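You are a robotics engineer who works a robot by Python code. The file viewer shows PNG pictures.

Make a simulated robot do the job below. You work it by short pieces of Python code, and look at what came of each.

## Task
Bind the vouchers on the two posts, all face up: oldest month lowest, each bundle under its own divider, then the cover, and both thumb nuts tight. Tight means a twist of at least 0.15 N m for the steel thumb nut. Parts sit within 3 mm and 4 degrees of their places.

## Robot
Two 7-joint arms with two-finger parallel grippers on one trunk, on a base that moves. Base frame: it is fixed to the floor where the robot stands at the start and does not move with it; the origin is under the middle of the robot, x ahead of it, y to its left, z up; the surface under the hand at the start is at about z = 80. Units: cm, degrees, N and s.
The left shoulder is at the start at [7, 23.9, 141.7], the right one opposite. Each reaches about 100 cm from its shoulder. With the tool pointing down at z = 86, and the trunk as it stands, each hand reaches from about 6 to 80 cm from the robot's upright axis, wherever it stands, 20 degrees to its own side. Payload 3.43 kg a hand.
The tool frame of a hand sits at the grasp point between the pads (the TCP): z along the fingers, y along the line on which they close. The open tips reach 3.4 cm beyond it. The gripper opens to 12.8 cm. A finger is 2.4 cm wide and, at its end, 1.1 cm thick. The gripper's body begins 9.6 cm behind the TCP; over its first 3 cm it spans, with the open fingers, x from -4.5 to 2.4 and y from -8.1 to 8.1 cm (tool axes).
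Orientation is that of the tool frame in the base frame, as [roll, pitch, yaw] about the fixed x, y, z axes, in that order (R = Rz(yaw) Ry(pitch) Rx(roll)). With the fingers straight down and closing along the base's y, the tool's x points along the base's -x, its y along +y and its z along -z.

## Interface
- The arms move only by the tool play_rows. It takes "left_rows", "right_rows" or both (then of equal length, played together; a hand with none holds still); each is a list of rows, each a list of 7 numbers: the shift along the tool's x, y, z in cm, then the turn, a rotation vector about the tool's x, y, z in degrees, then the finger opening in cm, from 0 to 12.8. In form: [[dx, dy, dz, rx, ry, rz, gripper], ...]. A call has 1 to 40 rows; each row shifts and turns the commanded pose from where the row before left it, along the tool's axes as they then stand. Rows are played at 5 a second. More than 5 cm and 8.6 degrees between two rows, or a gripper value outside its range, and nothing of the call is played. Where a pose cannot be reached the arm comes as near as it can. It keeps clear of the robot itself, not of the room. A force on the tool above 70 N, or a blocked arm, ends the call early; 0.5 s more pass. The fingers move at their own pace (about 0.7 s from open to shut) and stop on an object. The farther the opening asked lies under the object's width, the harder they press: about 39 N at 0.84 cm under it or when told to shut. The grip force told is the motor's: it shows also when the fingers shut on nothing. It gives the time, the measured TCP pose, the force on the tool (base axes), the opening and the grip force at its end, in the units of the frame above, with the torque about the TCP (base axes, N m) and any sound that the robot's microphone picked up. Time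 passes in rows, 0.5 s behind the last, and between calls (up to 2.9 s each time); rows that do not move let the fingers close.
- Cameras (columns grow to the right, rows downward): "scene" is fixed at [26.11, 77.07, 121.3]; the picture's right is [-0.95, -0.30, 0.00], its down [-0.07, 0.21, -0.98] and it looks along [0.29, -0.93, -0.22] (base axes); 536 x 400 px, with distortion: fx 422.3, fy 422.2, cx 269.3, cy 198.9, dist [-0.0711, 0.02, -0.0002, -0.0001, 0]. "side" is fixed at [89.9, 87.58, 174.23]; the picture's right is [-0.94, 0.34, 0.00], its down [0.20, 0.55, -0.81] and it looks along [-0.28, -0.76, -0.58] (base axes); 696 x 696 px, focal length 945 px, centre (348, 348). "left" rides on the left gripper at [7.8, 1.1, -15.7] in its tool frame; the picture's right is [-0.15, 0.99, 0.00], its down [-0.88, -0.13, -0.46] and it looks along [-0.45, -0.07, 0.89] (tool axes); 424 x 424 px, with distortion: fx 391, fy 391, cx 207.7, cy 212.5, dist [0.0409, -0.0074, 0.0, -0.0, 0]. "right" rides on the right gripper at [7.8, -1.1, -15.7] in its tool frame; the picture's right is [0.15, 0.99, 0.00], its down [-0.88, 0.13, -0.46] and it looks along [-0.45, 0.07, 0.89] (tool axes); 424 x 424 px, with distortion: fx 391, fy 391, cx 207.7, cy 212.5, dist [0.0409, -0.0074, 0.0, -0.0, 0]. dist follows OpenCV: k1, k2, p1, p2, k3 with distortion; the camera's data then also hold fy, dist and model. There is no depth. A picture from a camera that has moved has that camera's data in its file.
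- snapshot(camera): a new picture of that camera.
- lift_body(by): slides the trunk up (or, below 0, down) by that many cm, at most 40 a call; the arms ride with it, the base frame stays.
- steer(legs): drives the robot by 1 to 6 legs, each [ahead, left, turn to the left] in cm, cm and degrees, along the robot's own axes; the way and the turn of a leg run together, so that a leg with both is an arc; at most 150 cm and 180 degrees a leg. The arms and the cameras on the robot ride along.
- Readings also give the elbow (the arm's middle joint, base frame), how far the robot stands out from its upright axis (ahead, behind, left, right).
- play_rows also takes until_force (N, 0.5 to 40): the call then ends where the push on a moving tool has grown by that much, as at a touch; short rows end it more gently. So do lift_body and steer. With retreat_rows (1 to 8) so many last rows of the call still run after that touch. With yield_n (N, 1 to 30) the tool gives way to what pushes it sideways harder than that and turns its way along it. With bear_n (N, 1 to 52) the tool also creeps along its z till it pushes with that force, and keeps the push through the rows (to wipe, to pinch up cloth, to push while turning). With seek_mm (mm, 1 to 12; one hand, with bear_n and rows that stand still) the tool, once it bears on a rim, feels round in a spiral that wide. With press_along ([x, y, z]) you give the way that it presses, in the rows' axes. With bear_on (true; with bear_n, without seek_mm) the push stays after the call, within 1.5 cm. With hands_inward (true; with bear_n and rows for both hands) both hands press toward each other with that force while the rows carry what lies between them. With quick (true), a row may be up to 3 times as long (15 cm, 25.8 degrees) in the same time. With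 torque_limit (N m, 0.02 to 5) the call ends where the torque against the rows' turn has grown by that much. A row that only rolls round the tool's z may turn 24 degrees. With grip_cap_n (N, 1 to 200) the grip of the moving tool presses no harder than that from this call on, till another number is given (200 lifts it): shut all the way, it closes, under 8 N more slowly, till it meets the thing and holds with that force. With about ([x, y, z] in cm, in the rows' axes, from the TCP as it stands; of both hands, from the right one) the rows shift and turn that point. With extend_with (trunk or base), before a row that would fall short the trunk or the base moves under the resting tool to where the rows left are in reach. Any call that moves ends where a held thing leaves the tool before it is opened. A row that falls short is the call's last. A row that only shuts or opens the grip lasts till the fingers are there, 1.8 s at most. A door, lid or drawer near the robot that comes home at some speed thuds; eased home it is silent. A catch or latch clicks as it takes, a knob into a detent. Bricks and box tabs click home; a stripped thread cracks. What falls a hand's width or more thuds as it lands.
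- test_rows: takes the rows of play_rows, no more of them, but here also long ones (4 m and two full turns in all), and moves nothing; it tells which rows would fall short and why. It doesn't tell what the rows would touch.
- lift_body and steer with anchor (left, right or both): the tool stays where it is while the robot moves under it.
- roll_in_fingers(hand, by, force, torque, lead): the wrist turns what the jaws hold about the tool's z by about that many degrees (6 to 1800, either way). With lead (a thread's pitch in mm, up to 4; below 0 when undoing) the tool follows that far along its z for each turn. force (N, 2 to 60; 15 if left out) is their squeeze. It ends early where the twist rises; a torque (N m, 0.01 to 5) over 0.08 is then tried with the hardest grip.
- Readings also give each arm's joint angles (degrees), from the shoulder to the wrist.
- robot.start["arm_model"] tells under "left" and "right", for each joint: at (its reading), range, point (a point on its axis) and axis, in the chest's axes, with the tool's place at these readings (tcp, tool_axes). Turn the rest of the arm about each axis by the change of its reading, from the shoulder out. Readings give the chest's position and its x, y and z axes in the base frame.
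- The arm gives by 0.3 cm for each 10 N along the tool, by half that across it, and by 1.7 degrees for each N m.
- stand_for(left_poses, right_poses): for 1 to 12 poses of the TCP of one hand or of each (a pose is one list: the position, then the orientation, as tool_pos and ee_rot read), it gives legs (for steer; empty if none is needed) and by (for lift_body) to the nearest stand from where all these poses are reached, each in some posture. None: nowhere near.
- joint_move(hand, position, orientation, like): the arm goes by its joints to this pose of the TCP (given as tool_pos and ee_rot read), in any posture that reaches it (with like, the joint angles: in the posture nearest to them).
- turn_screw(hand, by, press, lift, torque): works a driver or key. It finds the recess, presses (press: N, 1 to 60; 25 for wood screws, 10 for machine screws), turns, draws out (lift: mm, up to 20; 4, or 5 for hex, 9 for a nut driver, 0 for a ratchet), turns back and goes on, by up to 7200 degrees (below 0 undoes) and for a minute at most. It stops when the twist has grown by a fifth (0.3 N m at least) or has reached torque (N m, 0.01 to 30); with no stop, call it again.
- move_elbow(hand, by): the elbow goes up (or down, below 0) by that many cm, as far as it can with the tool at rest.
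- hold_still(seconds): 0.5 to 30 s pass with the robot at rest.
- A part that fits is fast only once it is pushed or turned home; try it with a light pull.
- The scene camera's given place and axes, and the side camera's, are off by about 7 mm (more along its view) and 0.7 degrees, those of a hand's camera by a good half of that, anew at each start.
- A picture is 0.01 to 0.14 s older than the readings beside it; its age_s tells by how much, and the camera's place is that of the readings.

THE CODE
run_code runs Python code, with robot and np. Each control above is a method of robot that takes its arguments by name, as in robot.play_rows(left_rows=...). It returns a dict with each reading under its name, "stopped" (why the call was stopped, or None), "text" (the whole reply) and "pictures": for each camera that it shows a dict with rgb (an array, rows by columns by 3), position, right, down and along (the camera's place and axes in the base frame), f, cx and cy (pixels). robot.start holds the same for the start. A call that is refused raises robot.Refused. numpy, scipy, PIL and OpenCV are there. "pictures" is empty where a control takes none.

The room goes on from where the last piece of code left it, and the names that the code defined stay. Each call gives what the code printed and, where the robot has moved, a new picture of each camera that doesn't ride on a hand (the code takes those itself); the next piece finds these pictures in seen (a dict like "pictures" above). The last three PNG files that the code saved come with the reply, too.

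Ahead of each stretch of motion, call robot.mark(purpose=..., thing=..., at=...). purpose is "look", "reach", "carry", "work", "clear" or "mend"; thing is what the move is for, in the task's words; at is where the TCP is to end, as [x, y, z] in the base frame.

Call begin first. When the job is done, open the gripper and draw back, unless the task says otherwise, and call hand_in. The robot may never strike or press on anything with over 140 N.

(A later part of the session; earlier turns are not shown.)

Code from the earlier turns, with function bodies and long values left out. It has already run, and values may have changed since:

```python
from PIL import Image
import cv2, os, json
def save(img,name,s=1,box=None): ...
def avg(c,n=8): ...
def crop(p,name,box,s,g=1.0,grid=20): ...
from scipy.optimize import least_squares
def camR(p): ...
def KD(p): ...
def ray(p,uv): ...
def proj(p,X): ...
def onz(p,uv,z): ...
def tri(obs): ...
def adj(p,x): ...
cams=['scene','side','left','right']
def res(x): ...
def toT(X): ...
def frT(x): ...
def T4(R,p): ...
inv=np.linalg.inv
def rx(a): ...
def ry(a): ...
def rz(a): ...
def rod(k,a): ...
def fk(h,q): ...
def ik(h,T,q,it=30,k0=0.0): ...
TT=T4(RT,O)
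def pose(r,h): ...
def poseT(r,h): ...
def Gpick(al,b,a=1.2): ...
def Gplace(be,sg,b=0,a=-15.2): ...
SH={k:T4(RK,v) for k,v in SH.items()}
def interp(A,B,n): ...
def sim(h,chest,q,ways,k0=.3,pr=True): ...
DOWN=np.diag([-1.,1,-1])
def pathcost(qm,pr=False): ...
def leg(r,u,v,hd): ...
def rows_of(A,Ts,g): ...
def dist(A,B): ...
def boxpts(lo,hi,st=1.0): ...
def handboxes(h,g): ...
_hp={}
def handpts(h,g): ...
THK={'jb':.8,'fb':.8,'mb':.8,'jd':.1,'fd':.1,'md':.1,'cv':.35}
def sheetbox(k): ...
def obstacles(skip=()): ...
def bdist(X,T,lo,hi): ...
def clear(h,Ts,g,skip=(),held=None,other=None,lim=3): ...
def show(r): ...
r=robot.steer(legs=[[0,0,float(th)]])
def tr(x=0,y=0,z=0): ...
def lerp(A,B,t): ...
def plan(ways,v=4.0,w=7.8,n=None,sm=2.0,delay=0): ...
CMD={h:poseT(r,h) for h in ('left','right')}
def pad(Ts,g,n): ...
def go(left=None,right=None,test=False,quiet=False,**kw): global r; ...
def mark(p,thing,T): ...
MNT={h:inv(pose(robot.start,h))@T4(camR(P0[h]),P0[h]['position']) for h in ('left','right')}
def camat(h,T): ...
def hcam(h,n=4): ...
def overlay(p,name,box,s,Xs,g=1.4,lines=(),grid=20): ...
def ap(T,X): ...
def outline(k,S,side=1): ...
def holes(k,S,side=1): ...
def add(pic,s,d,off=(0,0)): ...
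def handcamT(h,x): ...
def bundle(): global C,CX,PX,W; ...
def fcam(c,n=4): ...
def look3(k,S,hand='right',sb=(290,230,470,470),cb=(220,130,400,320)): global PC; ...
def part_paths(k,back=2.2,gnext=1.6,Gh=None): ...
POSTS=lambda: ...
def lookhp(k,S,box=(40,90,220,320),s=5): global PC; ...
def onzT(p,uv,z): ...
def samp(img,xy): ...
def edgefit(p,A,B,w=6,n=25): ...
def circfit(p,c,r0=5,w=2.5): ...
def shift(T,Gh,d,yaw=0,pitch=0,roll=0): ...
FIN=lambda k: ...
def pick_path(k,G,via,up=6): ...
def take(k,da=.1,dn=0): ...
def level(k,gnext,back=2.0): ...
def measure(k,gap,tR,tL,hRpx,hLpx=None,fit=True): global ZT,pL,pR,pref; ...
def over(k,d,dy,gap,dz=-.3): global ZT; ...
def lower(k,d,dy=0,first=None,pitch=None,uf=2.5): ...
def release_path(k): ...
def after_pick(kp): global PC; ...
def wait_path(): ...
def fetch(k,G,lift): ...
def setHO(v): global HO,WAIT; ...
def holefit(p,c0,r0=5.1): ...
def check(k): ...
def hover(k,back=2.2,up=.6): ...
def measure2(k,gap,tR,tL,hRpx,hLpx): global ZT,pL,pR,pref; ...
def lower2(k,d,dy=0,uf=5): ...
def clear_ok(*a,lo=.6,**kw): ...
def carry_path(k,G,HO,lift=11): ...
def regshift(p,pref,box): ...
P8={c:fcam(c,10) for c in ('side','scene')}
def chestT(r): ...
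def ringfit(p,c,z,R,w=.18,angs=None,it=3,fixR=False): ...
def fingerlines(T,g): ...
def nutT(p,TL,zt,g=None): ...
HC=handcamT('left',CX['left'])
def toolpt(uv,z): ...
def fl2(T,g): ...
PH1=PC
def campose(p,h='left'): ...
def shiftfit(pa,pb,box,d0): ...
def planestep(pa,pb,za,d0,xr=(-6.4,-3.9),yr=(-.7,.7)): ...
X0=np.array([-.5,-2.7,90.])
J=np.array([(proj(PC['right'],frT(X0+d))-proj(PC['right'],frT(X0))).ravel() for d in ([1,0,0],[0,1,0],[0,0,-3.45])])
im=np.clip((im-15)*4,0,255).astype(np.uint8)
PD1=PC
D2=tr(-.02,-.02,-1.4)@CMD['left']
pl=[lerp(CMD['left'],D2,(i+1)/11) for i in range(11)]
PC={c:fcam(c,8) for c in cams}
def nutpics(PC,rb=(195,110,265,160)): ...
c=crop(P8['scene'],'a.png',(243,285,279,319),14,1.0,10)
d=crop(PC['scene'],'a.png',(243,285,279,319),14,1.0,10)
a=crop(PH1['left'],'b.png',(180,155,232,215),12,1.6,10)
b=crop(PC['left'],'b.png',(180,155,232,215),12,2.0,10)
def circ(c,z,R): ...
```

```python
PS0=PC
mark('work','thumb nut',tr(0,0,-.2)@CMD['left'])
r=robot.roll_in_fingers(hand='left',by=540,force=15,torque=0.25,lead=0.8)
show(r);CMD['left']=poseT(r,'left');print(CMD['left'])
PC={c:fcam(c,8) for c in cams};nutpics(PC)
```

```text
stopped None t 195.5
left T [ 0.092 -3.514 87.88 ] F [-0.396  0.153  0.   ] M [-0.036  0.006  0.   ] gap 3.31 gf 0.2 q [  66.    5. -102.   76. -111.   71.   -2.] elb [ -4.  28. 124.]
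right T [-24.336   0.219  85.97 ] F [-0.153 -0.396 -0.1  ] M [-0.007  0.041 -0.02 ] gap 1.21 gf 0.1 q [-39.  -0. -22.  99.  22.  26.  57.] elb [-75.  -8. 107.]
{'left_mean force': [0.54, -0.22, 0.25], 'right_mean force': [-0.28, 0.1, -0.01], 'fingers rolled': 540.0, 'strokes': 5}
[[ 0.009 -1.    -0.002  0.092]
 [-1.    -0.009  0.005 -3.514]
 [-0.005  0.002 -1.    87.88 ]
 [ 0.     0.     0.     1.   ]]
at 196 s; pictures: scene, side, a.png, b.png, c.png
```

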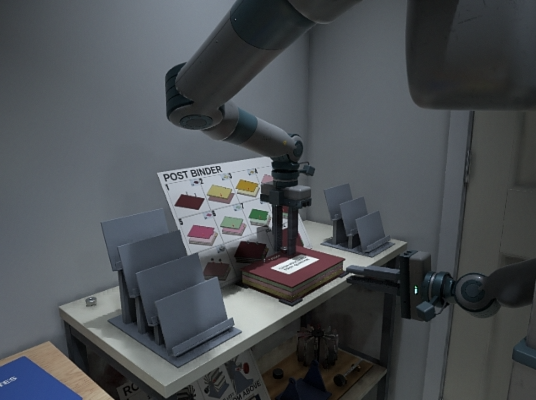

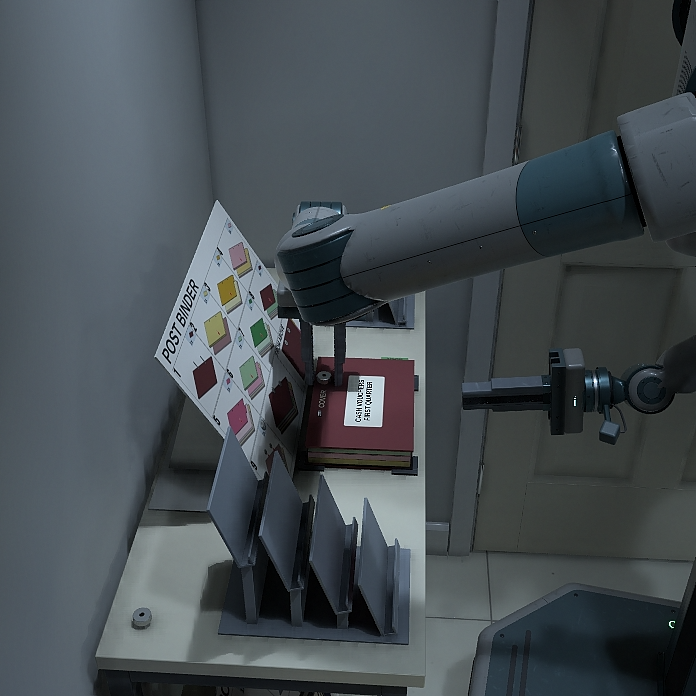

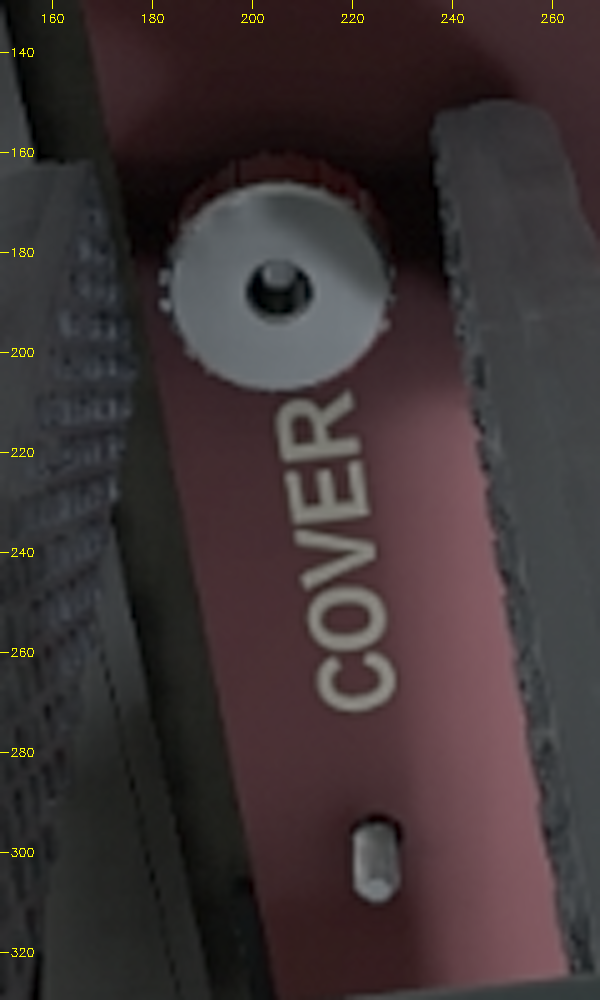

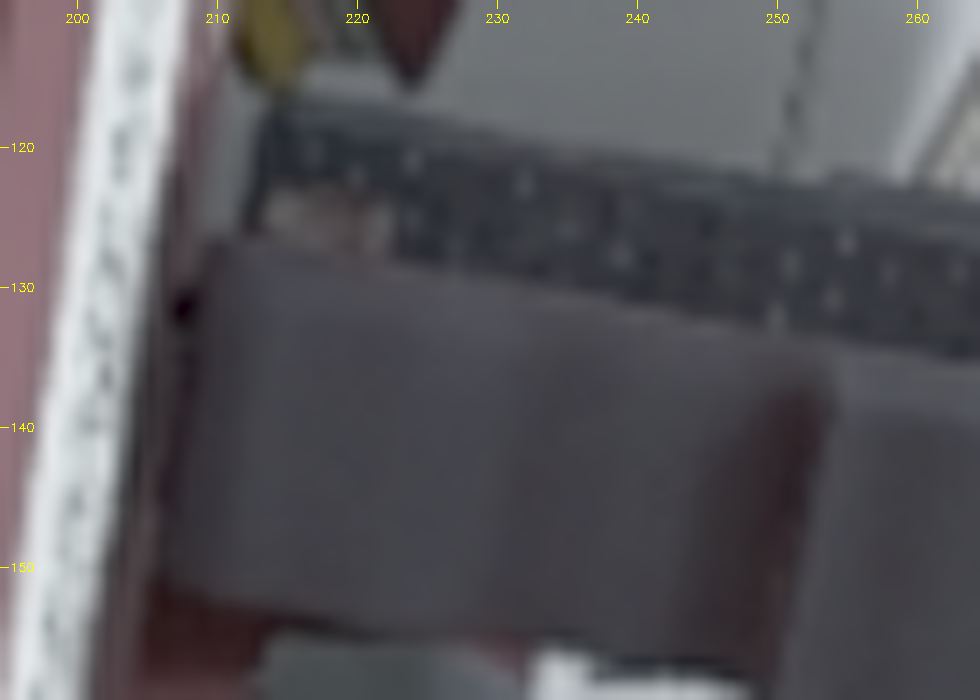

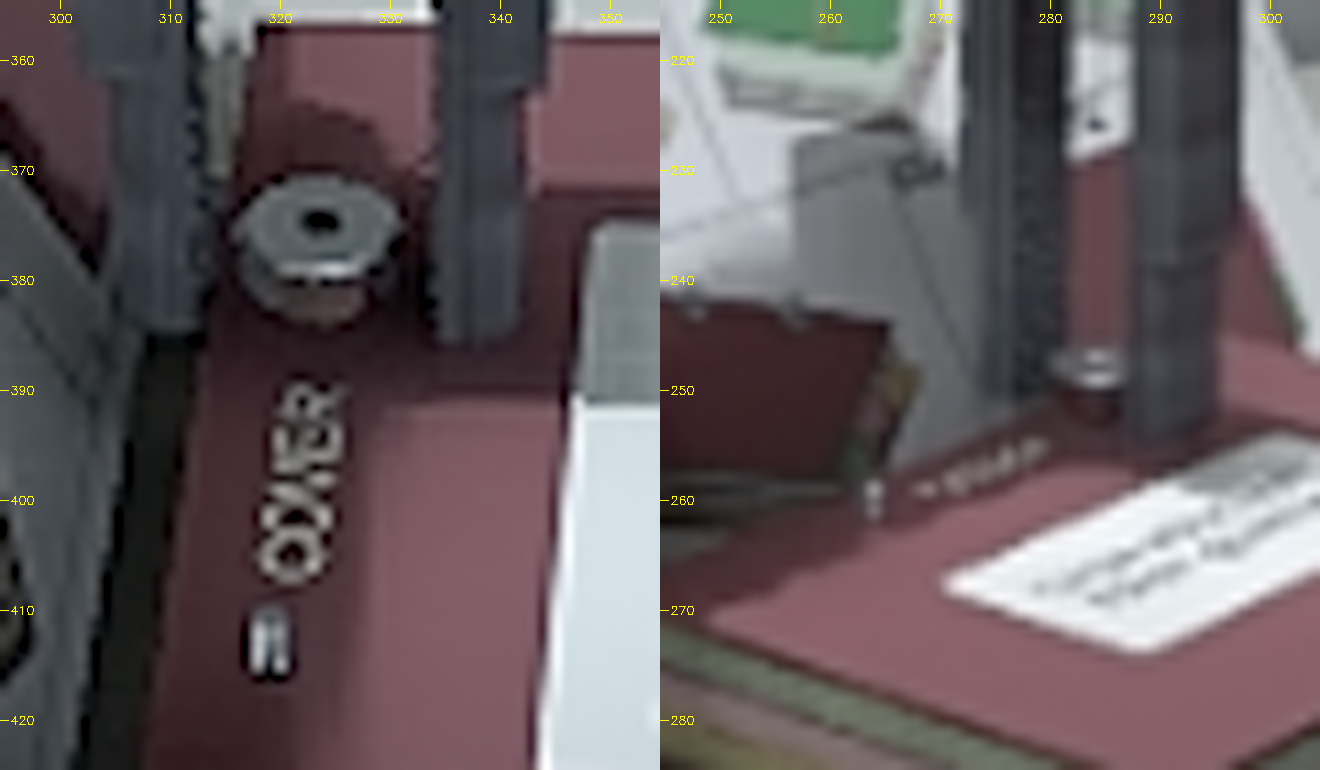

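```python
PS1=PC
mark('work','thumb nut',tr(0,0,-.15)@CMD['left'])
r=robot.roll_in_fingers(hand='left',by=1800,force=15,torque=0.25,lead=0.4)
show(r);CMD['left']=poseT(r,'left');print(CMD['left']);print(r['text'][-500:])
PC={c:fcam(c,8) for c in cams};nutpics(PC)
```

```text
stopped the twist at the wrist rose to the torque asked for t 247.2
left T [ 0.222 -3.511 87.62 ] F [ 0.132 -0.051  0.4  ] M [0.041 0.007 0.01 ] gap 3.4 gf 0.1 q [  67.    5. -105.   77. -110.   70.  -44.] elb [ -4.  28. 124.]
right T [-24.313   0.218  85.97 ] F [-0.141  0.812 -0.3  ] M [ 0.028  0.034 -0.01 ] gap 1.21 gf 0.0 q [-39.  -0. -22.  99.  22.  26.  57.] elb [-75.  -8. 107.]
{'left_mean force': [-0.17, -0.13, -0.07], 'right_mean force': [0.23, -0.29, -0.27], 'fingers rolled': 923.0, 'strokes': 9}
[[-0.664 -0.748  0.003  0.222]
 [-0.748  0.664  0.004 -3.511]
 [-0.005 -0.    -1.    87.62 ]
 [ 0.     0.     0.     1.   ]]
-0.01]
right_finger_gap: 1.21
right_gripper_force: 0.0
right_joint angles: [-39.2, -0.1, -22.5, 98.9, 22.0, 25.5, 56.7]
right_elbow: [-17.54, 3.49, 106.61]
trunk travel left (down, up): [-89.9, 4.1]
robot x, y, heading: [9.82, 12.93, -33.7]
stands out: [62.6, 29.9, 32.2, 30.5]
chest position: [10.22, 12.61, 141.76]
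chest axes: [[0.8322, -0.5545, -0.002], [0.5545, 0.8322, 0.0001], [0.0016, -0.0012, 1.0]]
fingers rolled: 923.0
strokes: 9
stopped: the twist at the wrist rose to the torque asked for
at 247 s; pictures: scene, side, a.png, b.png, c.png
```

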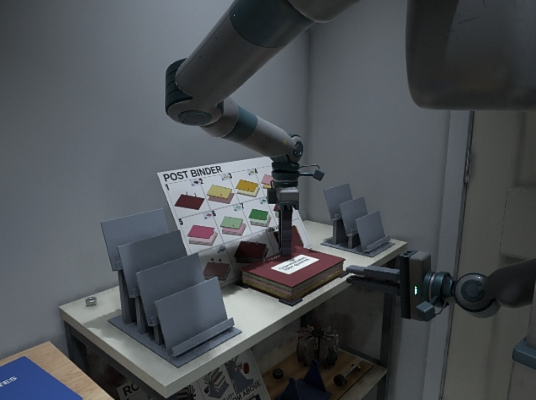

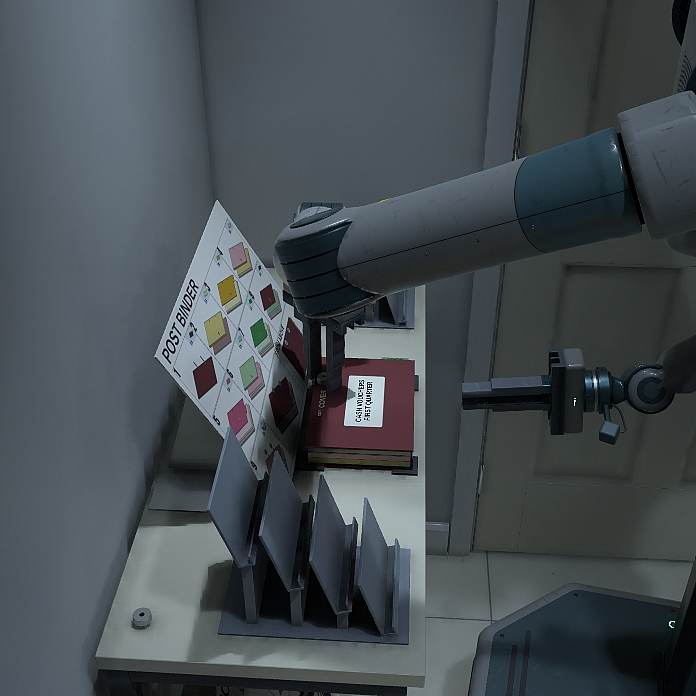

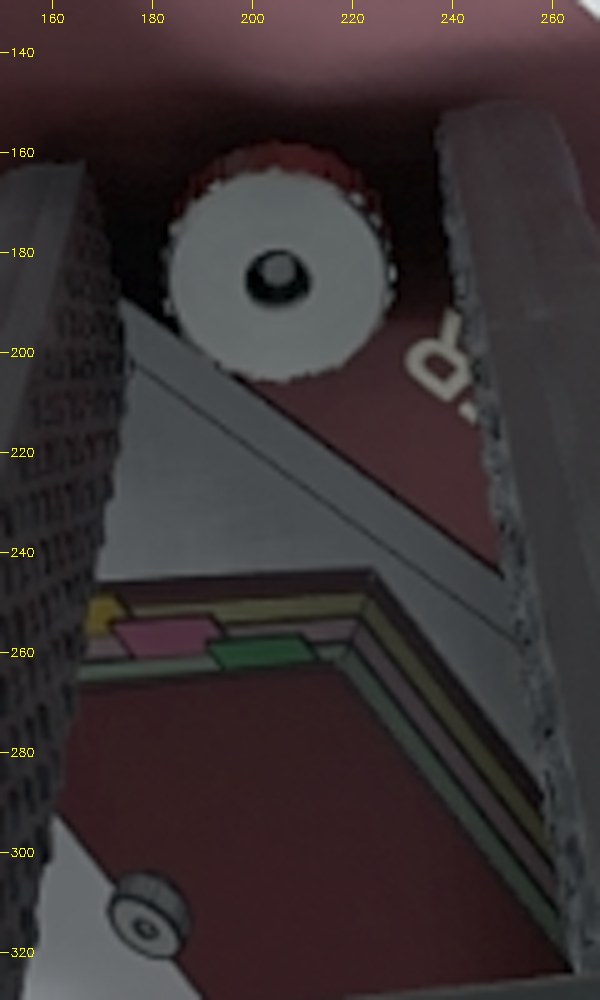

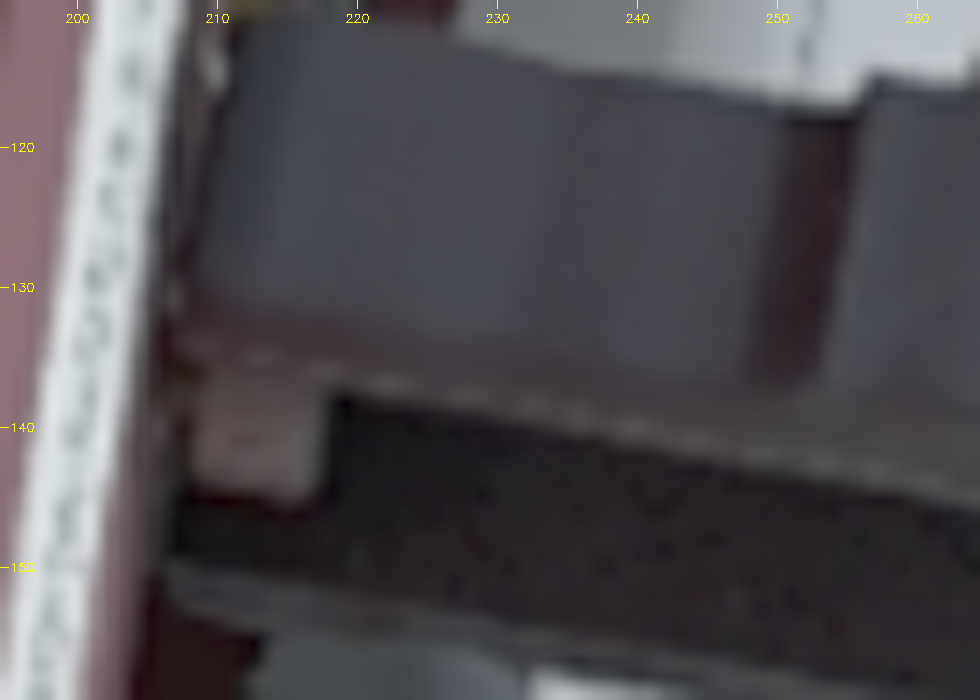

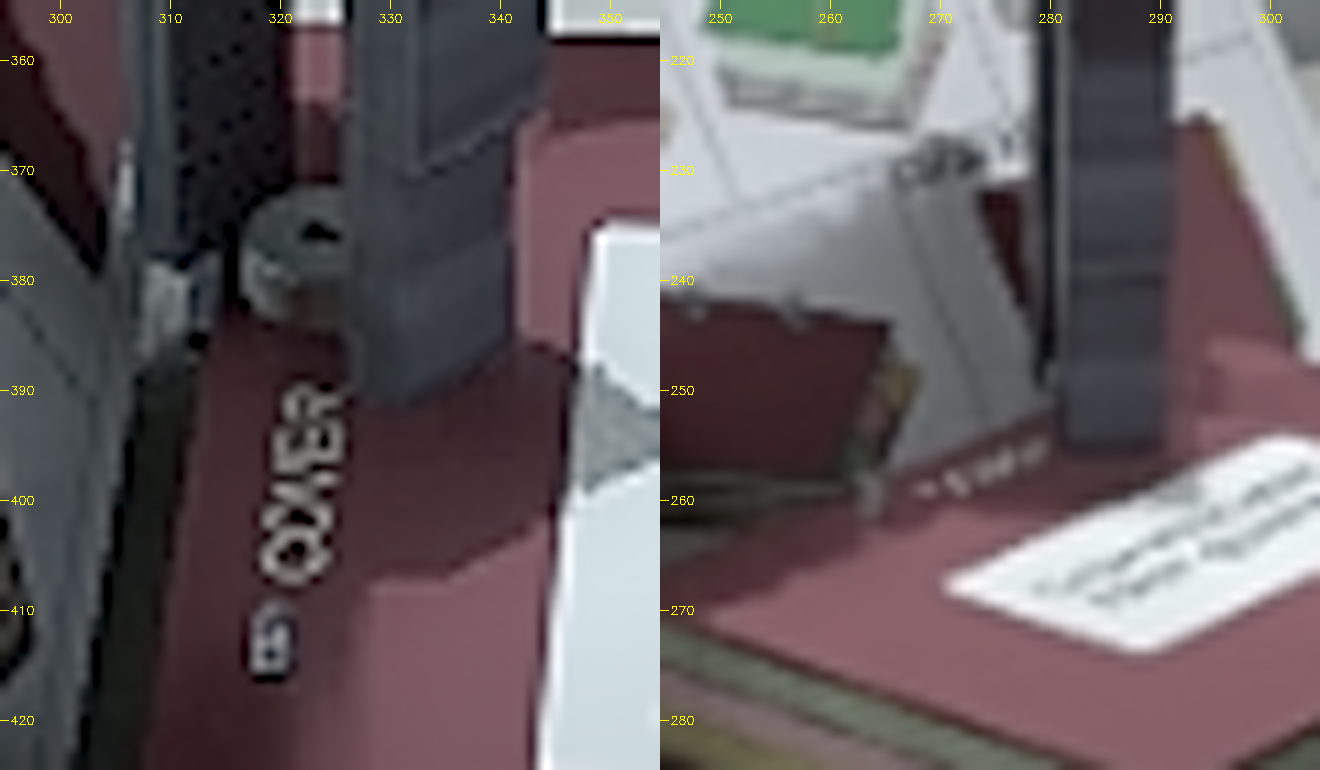

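```python
PS2=PC;TS2=poseT(r,'left');TR_=poseT(r,'right')
def boxlines(T,lo,hi):
    L=[];c=[lo,hi]
    for ax in range(3):
        for i in (0,1):
            for j in (0,1):
                a=np.zeros(3);b=np.zeros(3);o=[k for k in range(3) if k!=ax]
                a[ax]=lo[ax];b[ax]=hi[ax];a[o[0]]=b[o[0]]=c[i][o[0]];a[o[1]]=b[o[1]]=c[j][o[1]]
                L.append(np.array([a,b])@T[:3,:3].T+T[:3,3])
    return L
def model(h,T):
    return boxlines(T,[-4.5,-5.5,-14.5],[2.4,5.5,-9.6])+boxlines(T@MNT[h],[-1.25,-1.25,-2.6],[1.25,1.25,-.1])
overlay(PC['side'],'a.png',(530,330,690,460),7,[],g=1.6,lines=model('right',TR_))
a=overlay(PH1['scene'],'b.png',(250,100,335,205),8,[],g=1.6,lines=model('left',campose(PH1['left'])))
b=overlay(PC['scene'],'b.png',(250,120,335,225),8,[],g=1.6,lines=model('left',TS2));Image.fromarray(np.hstack([a,b])).save('b.png')
overlay(PC['scene'],'c.png',(380,235,500,325),9,[],g=1.8,lines=model('right',TR_))
print({k:(SH[k]@np.array([[-3.5,s*7.5,-THK[k]/2-.5,1] for s in (1,-1)]).T).T[:,:3].round(1) for k in SH})
```

```text
{'jb': array([[ -1.7, -25.2,  93.9],
       [ -1.7, -40.2,  93.9]]), 'jd': array([[  9.2,  41.4, 101.4],
       [  9.2,  26.4, 101.4]]), 'fb': array([[  3.9, -25.2,  97.5],
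       [  3.9, -40.2,  97.5]]), 'fd': array([[-7.4, 41.4, 90.6],
       [-7.4, 26.4, 90.6]]), 'mb': array([[ -7.2, -25.2,  90.4],
       [ -7.2, -40.2,  90.4]]), 'md': array([[ 3.7, 41.4, 97.8],
       [ 3.7, 26.4, 97.8]]), 'cv': array([[-1.7, 41.4, 94.6],
       [-1.7, 26.4, 94.6]])}
at 247 s; pictures: a.png, b.png, c.png
```

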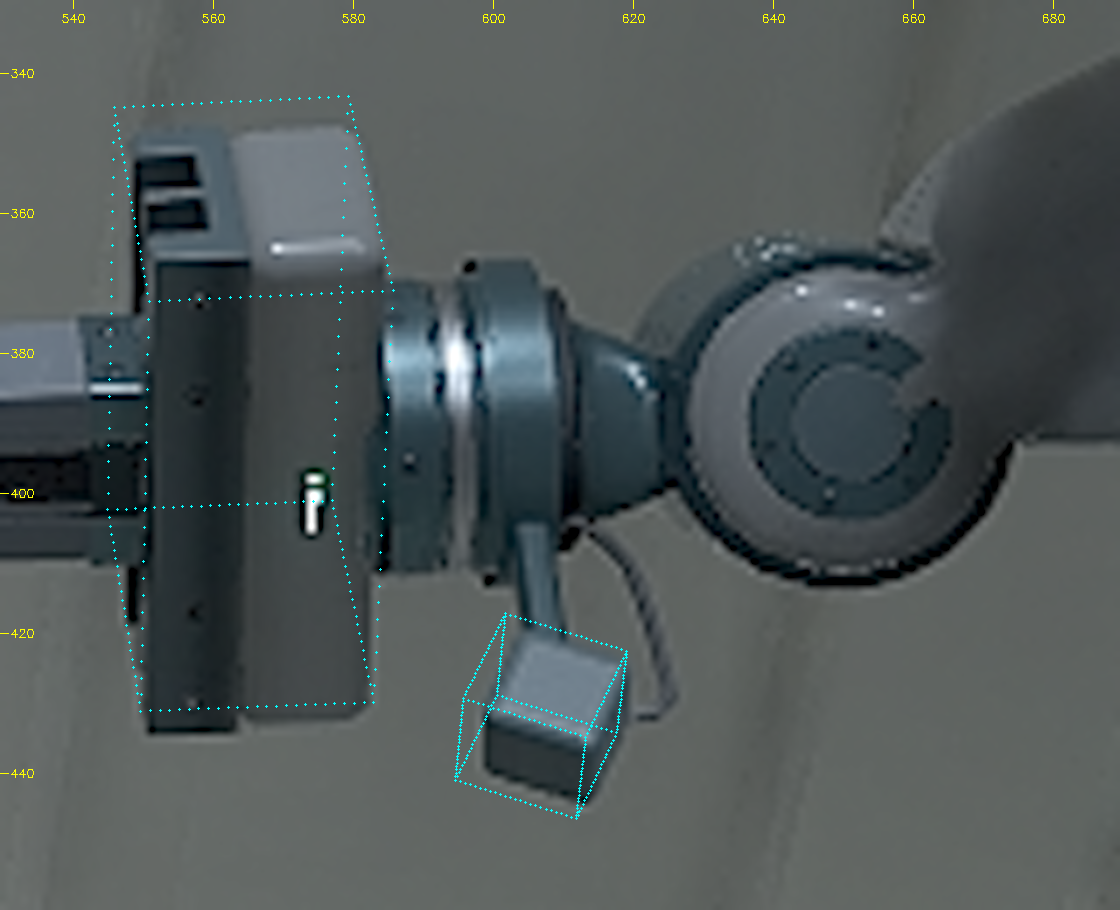

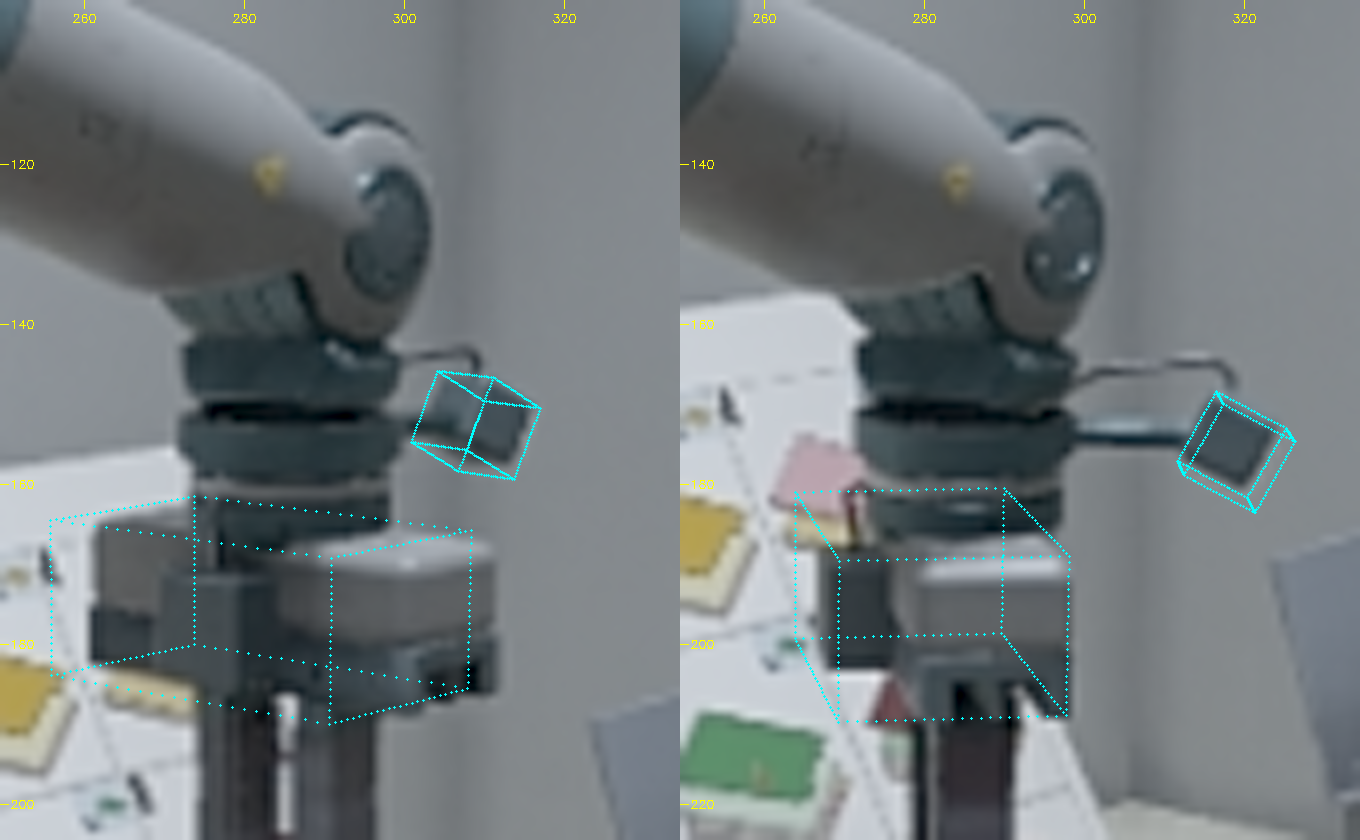

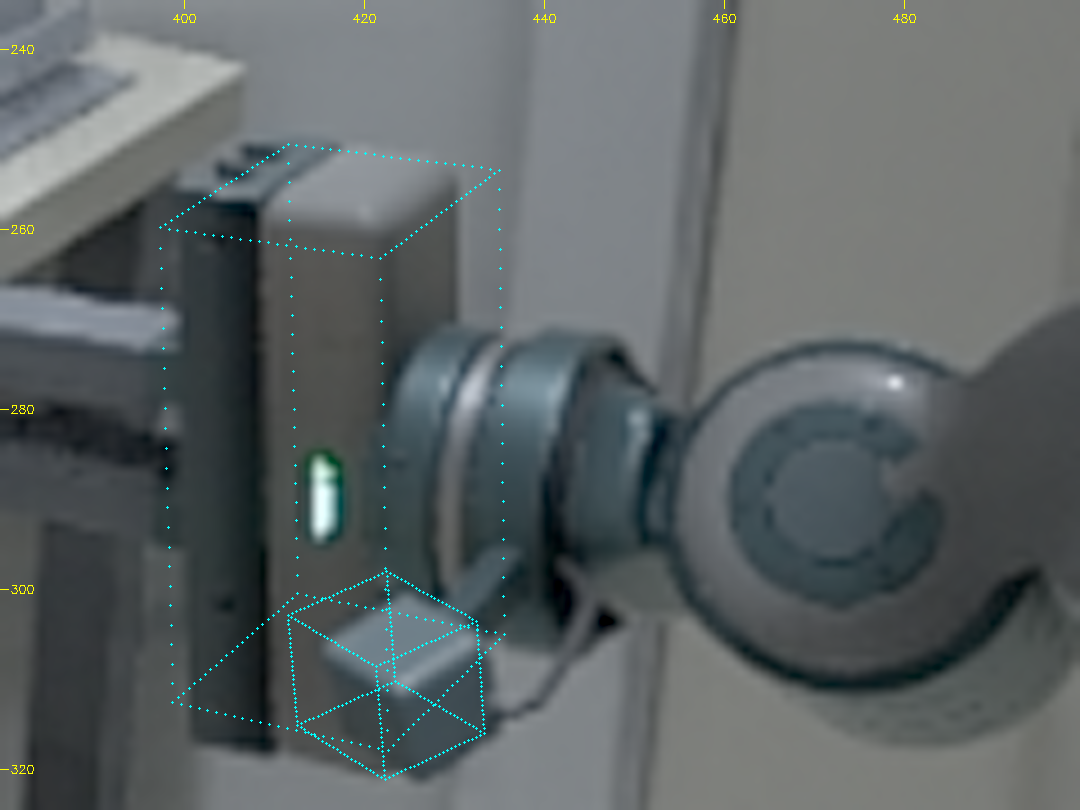

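```python
Ls=[np.array([[25,-47.5,80],[25,-47.5,150]]),np.array([[9.2,26.4,101.4],[9.2,41.4,101.4]]),np.array([[23,-45,79.85],[23,45,79.85],[-16,45,79.85]]),np.array([[3,21.2,80],[18.4,21.2,106.4],[18.4,-21.2,106.4]])]
overlay(P8['side'],'a.png',(40,150,340,696),2,[],g=1.5,lines=Ls,grid=50)
overlay(PC['scene'],'b.png',(0,100,340,400),3.2,[],g=1.5,lines=Ls,grid=50)
# corner line: strongest edge across its expected place
for nm,p in (('side',P8['side']),('scene',PC['scene'])):
    us=np.arange(21,29,.1);zs=np.arange(108,128,.5) if nm=='side' else np.arange(112,135,.5)
    prof=np.array([samp(p['f32'],proj(p,frT(np.c_[np.full(len(zs),u),np.full(len(zs),-47.5),zs]))).mean() for u in us])
    print(nm,'edge',us[abs(np.gradient(prof)).argmax()].round(2),'darkest',us[prof.argmin()].round(2),toT(p['position']))
def handboxes(h,g):
    s=1 if h=='left' else -1;w=max(6.1,g/2+1.8)
    return {'tip':[([-1.2,g/2,0],[1.2,g/2+1.1,3.45]),([-1.2,-g/2-1.1,0],[1.2,-g/2,3.45])],
     'fin':[([-1.2,g/2,-10],[1.2,g/2+1.8,0]),([-1.2,-g/2-1.8,-10],[1.2,-g/2,0])],
     'body':[([-2.4,-w,-14.6],[2.4,w,-9.6]),([-4.5,-2,-14.6],[0,2,-9.6])],
     'wrist':[([-3.5,-1.8,-27.5],[3.5,1.8,-14.5]),([-1.8,-3.5,-27.5],[1.8,3.5,-14.5])],
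     'cam':[([6.8,s*1.2-1.3,-19.5],[10.1,s*1.2+1.3,-15]),([3,s*.8-.9,-19.5],[7,s*.8+.9,-16.5])]}
_hp.clear()
for yaw in (-15,-20,-25,-30):
    R2=rz(yaw)[:3,:3]@DOWN;clear('left',[T4(R2,[18.65,40.05,z]) for z in np.arange(83.6,100,1.)],3.6,lim=4)
```

```text
side edge 25.1 darkest 25.0 [-11.244 112.571 174.206]
scene edge 25.7 darkest 25.3 [-64.824  76.963 122.587]
left clearance {('tip', 'table'): (0.3, 0), ('tip', 'wallB'): (3.9, 0), ('fin', 'table'): (3.8, 0), ('fin', 'wallB'): (3.8, 16), ('body', 'wallB'): (1.0, 16), ('wrist', 'wallB'): (2.0, 0), ('cam', 'backjd'): (1.1, 3)}
left clearance {('tip', 'table'): (0.3, 0), ('tip', 'wallB'): (3.7, 0), ('fin', 'table'): (3.8, 0), ('fin', 'wallB'): (3.5, 16), ('body', 'wallB'): (0.9, 0), ('wrist', 'wallB'): (1.9, 0), ('cam', 'backjd'): (1.9, 3)}
left clearance {('tip', 'table'): (0.3, 0), ('tip', 'wallB'): (3.5, 0), ('fin', 'table'): (3.8, 0), ('fin', 'wallB'): (3.2, 0), ('body', 'wallB'): (0.9, 0), ('wrist', 'wallB'): (1.9, 0), ('cam', 'backjd'): (2.7, 0)}
left clearance {('tip', 'table'): (0.3, 0), ('tip', 'wallB'): (3.4, 16), ('fin', 'table'): (3.8, 0), ('fin', 'wallB'): (3.0, 0), ('body', 'wallB'): (0.7, 0), ('wrist', 'wallB'): (1.9, 0), ('cam', 'backjd'): (3.5, 3)}
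at 247 s; pictures: a.png, b.png
```

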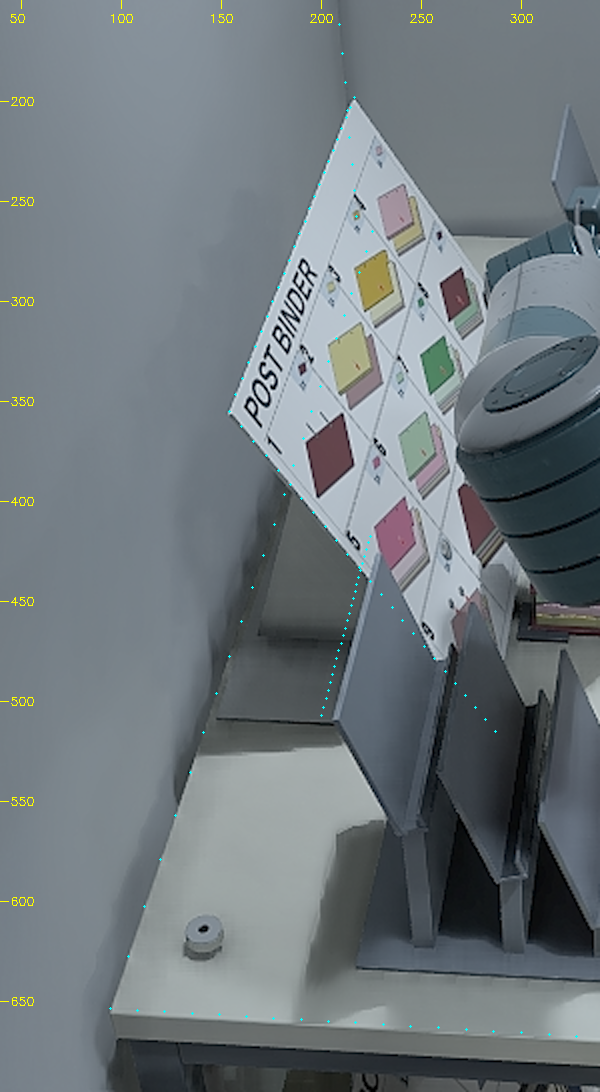

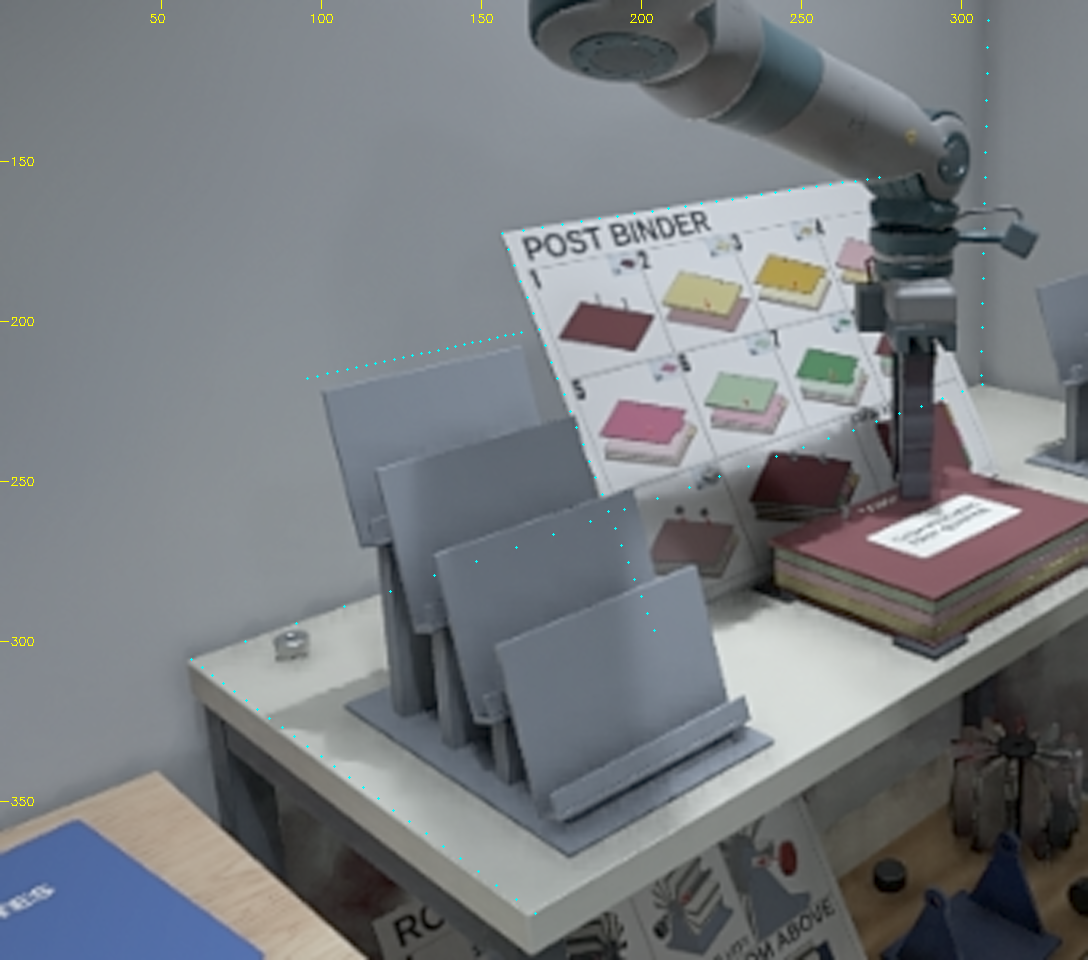

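```python
Rz=lambda a:rz(a)[:3,:3]@DOWN
A=CMD['left'];H2=T4(Rz(-20),[18.55,40.0,86.6])
ways=[A,tr(0,0,4)@A,T4(Rz(5),[8.5,21,107.8]),T4(Rz(-15),[15.5,33,106.5]),T4(Rz(-20),[18.1,40.2,98]),H2]
pl=plan(ways,v=[2.5,4,4,3.6,2.5],sm=2.5)
print(len(pl));clear('left',pl,3.6,lim=4)
for T in pl[:5]:print(T[:3,3].round(2))
CH=inv(TT)@T4(np.array(r['chest axes']).T,r['chest position'])
q=sim('left',CH,r['left_joint angles'],[(i,pl[i]) for i in range(3,len(pl),3)]+[('G',tr(0,0,-3)@H2)])
go(left=(pl+[tr(0,0,-3)@H2],3.5),test=True)
print([onzT(P8['side'],[141.2,613.9],z) for z in (81.1,81.3)],[onzT(P8['side'],[378.2,485.9],z) for z in (81.1,81.3)])
```

```text
23
left clearance {('tip', 'card'): (2.2, 0), ('tip', 'posts'): (0.0, 0), ('fin', 'card'): (3.5, 0), ('fin', 'posts'): (3.2, 0), ('tip', 'backjd'): (2.4, 10), ('body', 'wallB'): (1.0, 22), ('wrist', 'wallB'): (2.0, 22), ('fin', 'wallB'): (3.6, 22), ('tip', 'wallB'): (3.8, 22), ('cam', 'backjd'): (1.8, 22), ('tip', 'table'): (3.4, 22)}
[ 0.22 -3.51 88.21]
[ 0.28 -3.34 89.66]
[ 0.69 -2.14 91.82]
[ 1.48  0.2  94.04]
[ 2.55  3.37 96.16]
3 [  71.   11. -101.   86. -108.   74.  -50.] err 0.00 elb [ -3.  32. 128.] minv 28 wr [  1.   0. 118.]
6 [  78.   25. -100.   96. -103.   76.  -71.] err 0.00 elb [ -2.  42. 133.] minv 33 wr [  5.  10. 124.]
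9 [ 83.  37. -99. 100. -98.  79. -98.] err 0.00 elb [ -4.  50. 137.] minv 42 wr [  8.  19. 130.]
12 [  83.   45.  -97.   93.  -95.   78. -131.] err 0.00 elb [ -7.  56. 138.] minv 51 wr [ 13.  30. 130.]
15 [  77.   48.  -96.   81.  -96.   74. -154.] err 0.00 elb [ -8.  58. 135.] minv 56 wr [ 17.  38. 125.]
18 [  70.   45.  -96.   70.  -97.   67. -163.] err 0.00 elb [ -8.  56. 131.] minv 56 wr [ 18.  40. 117.]
21 [  65.   41.  -96.   61.  -97.   62. -167.] err 0.00 elb [ -8.  53. 127.] minv 53 wr [ 19.  40. 111.]
G [  62.   38.  -95.   55.  -96.   59. -170.] err 0.00 elb [ -8.  52. 125.] minv 52 wr [ 19.  40. 107.]
24 rows: every row is in reach
[array([18.558, 39.884, 81.1  ]), array([18.494, 40.041, 81.3  ])] [array([-9.246, 15.693, 81.1  ]), array([-9.25 , 15.901, 81.3  ])]
at 247 s; pictures: scene, side
```

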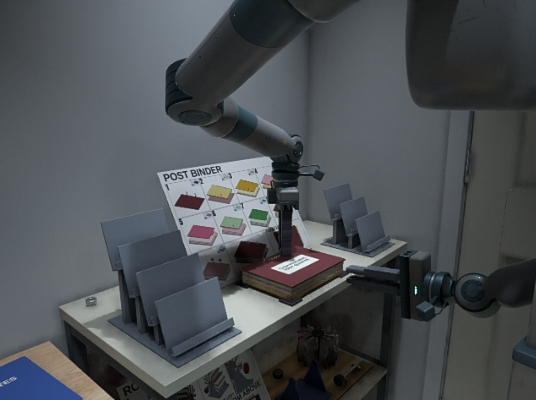

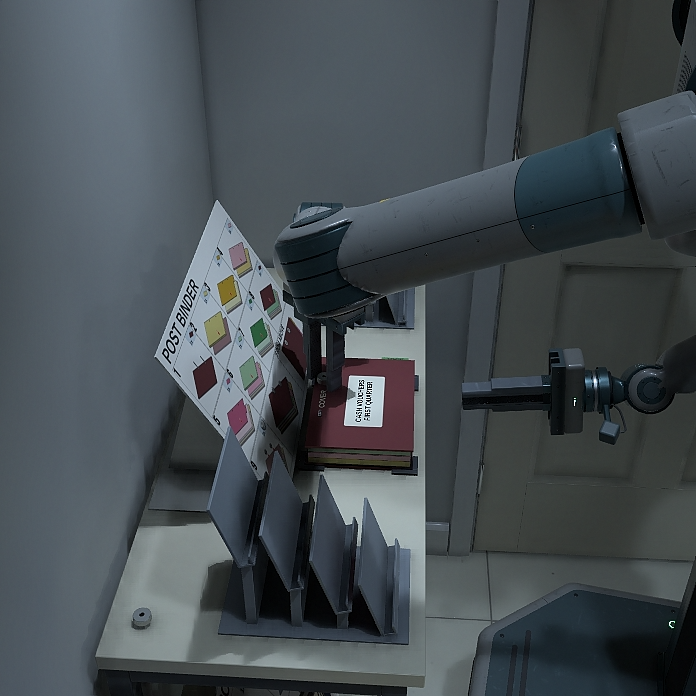

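```python
mark('reach','thumb nut',tr(0,0,-3)@H2)
go(left=(pl,3.4))
PC={c:fcam(c,8) for c in cams};TL=poseT(r,'left');print(campose(PC['left']))
crop(PC['left'],'a.png',(140,110,280,250),7,1.5)
crop(PC['right'],'b.png',(190,40,250,155),9,1.6,10)
a=crop(PC['side'],'c.png',(0,380,300,680),3,1.5,50);b=crop(PC['scene'],'c.png',(20,150,170,330),5,1.5,50);Image.fromarray(np.hstack([a,b])).save('c.png')
```

```text
stopped None t 253.0
left T [18.377 40.082 86.5  ] F [-0.468 -0.426 -0.5  ] M [0.018 0.008 0.02 ] gap 3.4 gf 0.1 q [  68.   41. -104.   62.  -93.   58. -166.] elb [ -7.  53. 128.]
right T [-24.257   0.167  85.89 ] F [ 1.167 -0.905  0.   ] M [ 0.    0.   -0.01] gap 1.21 gf 0.0 q [-39.  -0. -22.  99.  22.  25.  57.] elb [-75.  -8. 107.]
{"left joints allow a turn about the tool's z of": [0.0, -340.0]}
left meas-cmd [-0.173  0.082 -0.1  ] [-0.128 -0.06   0.1  ]
[[-0.942  0.337 -0.002 18.433]
 [ 0.337  0.942  0.    39.89 ]
 [ 0.002 -0.001 -1.    86.594]
 [ 0.     0.     0.     1.   ]]
at 253 s; pictures: scene, side, a.png, b.png, c.png
```

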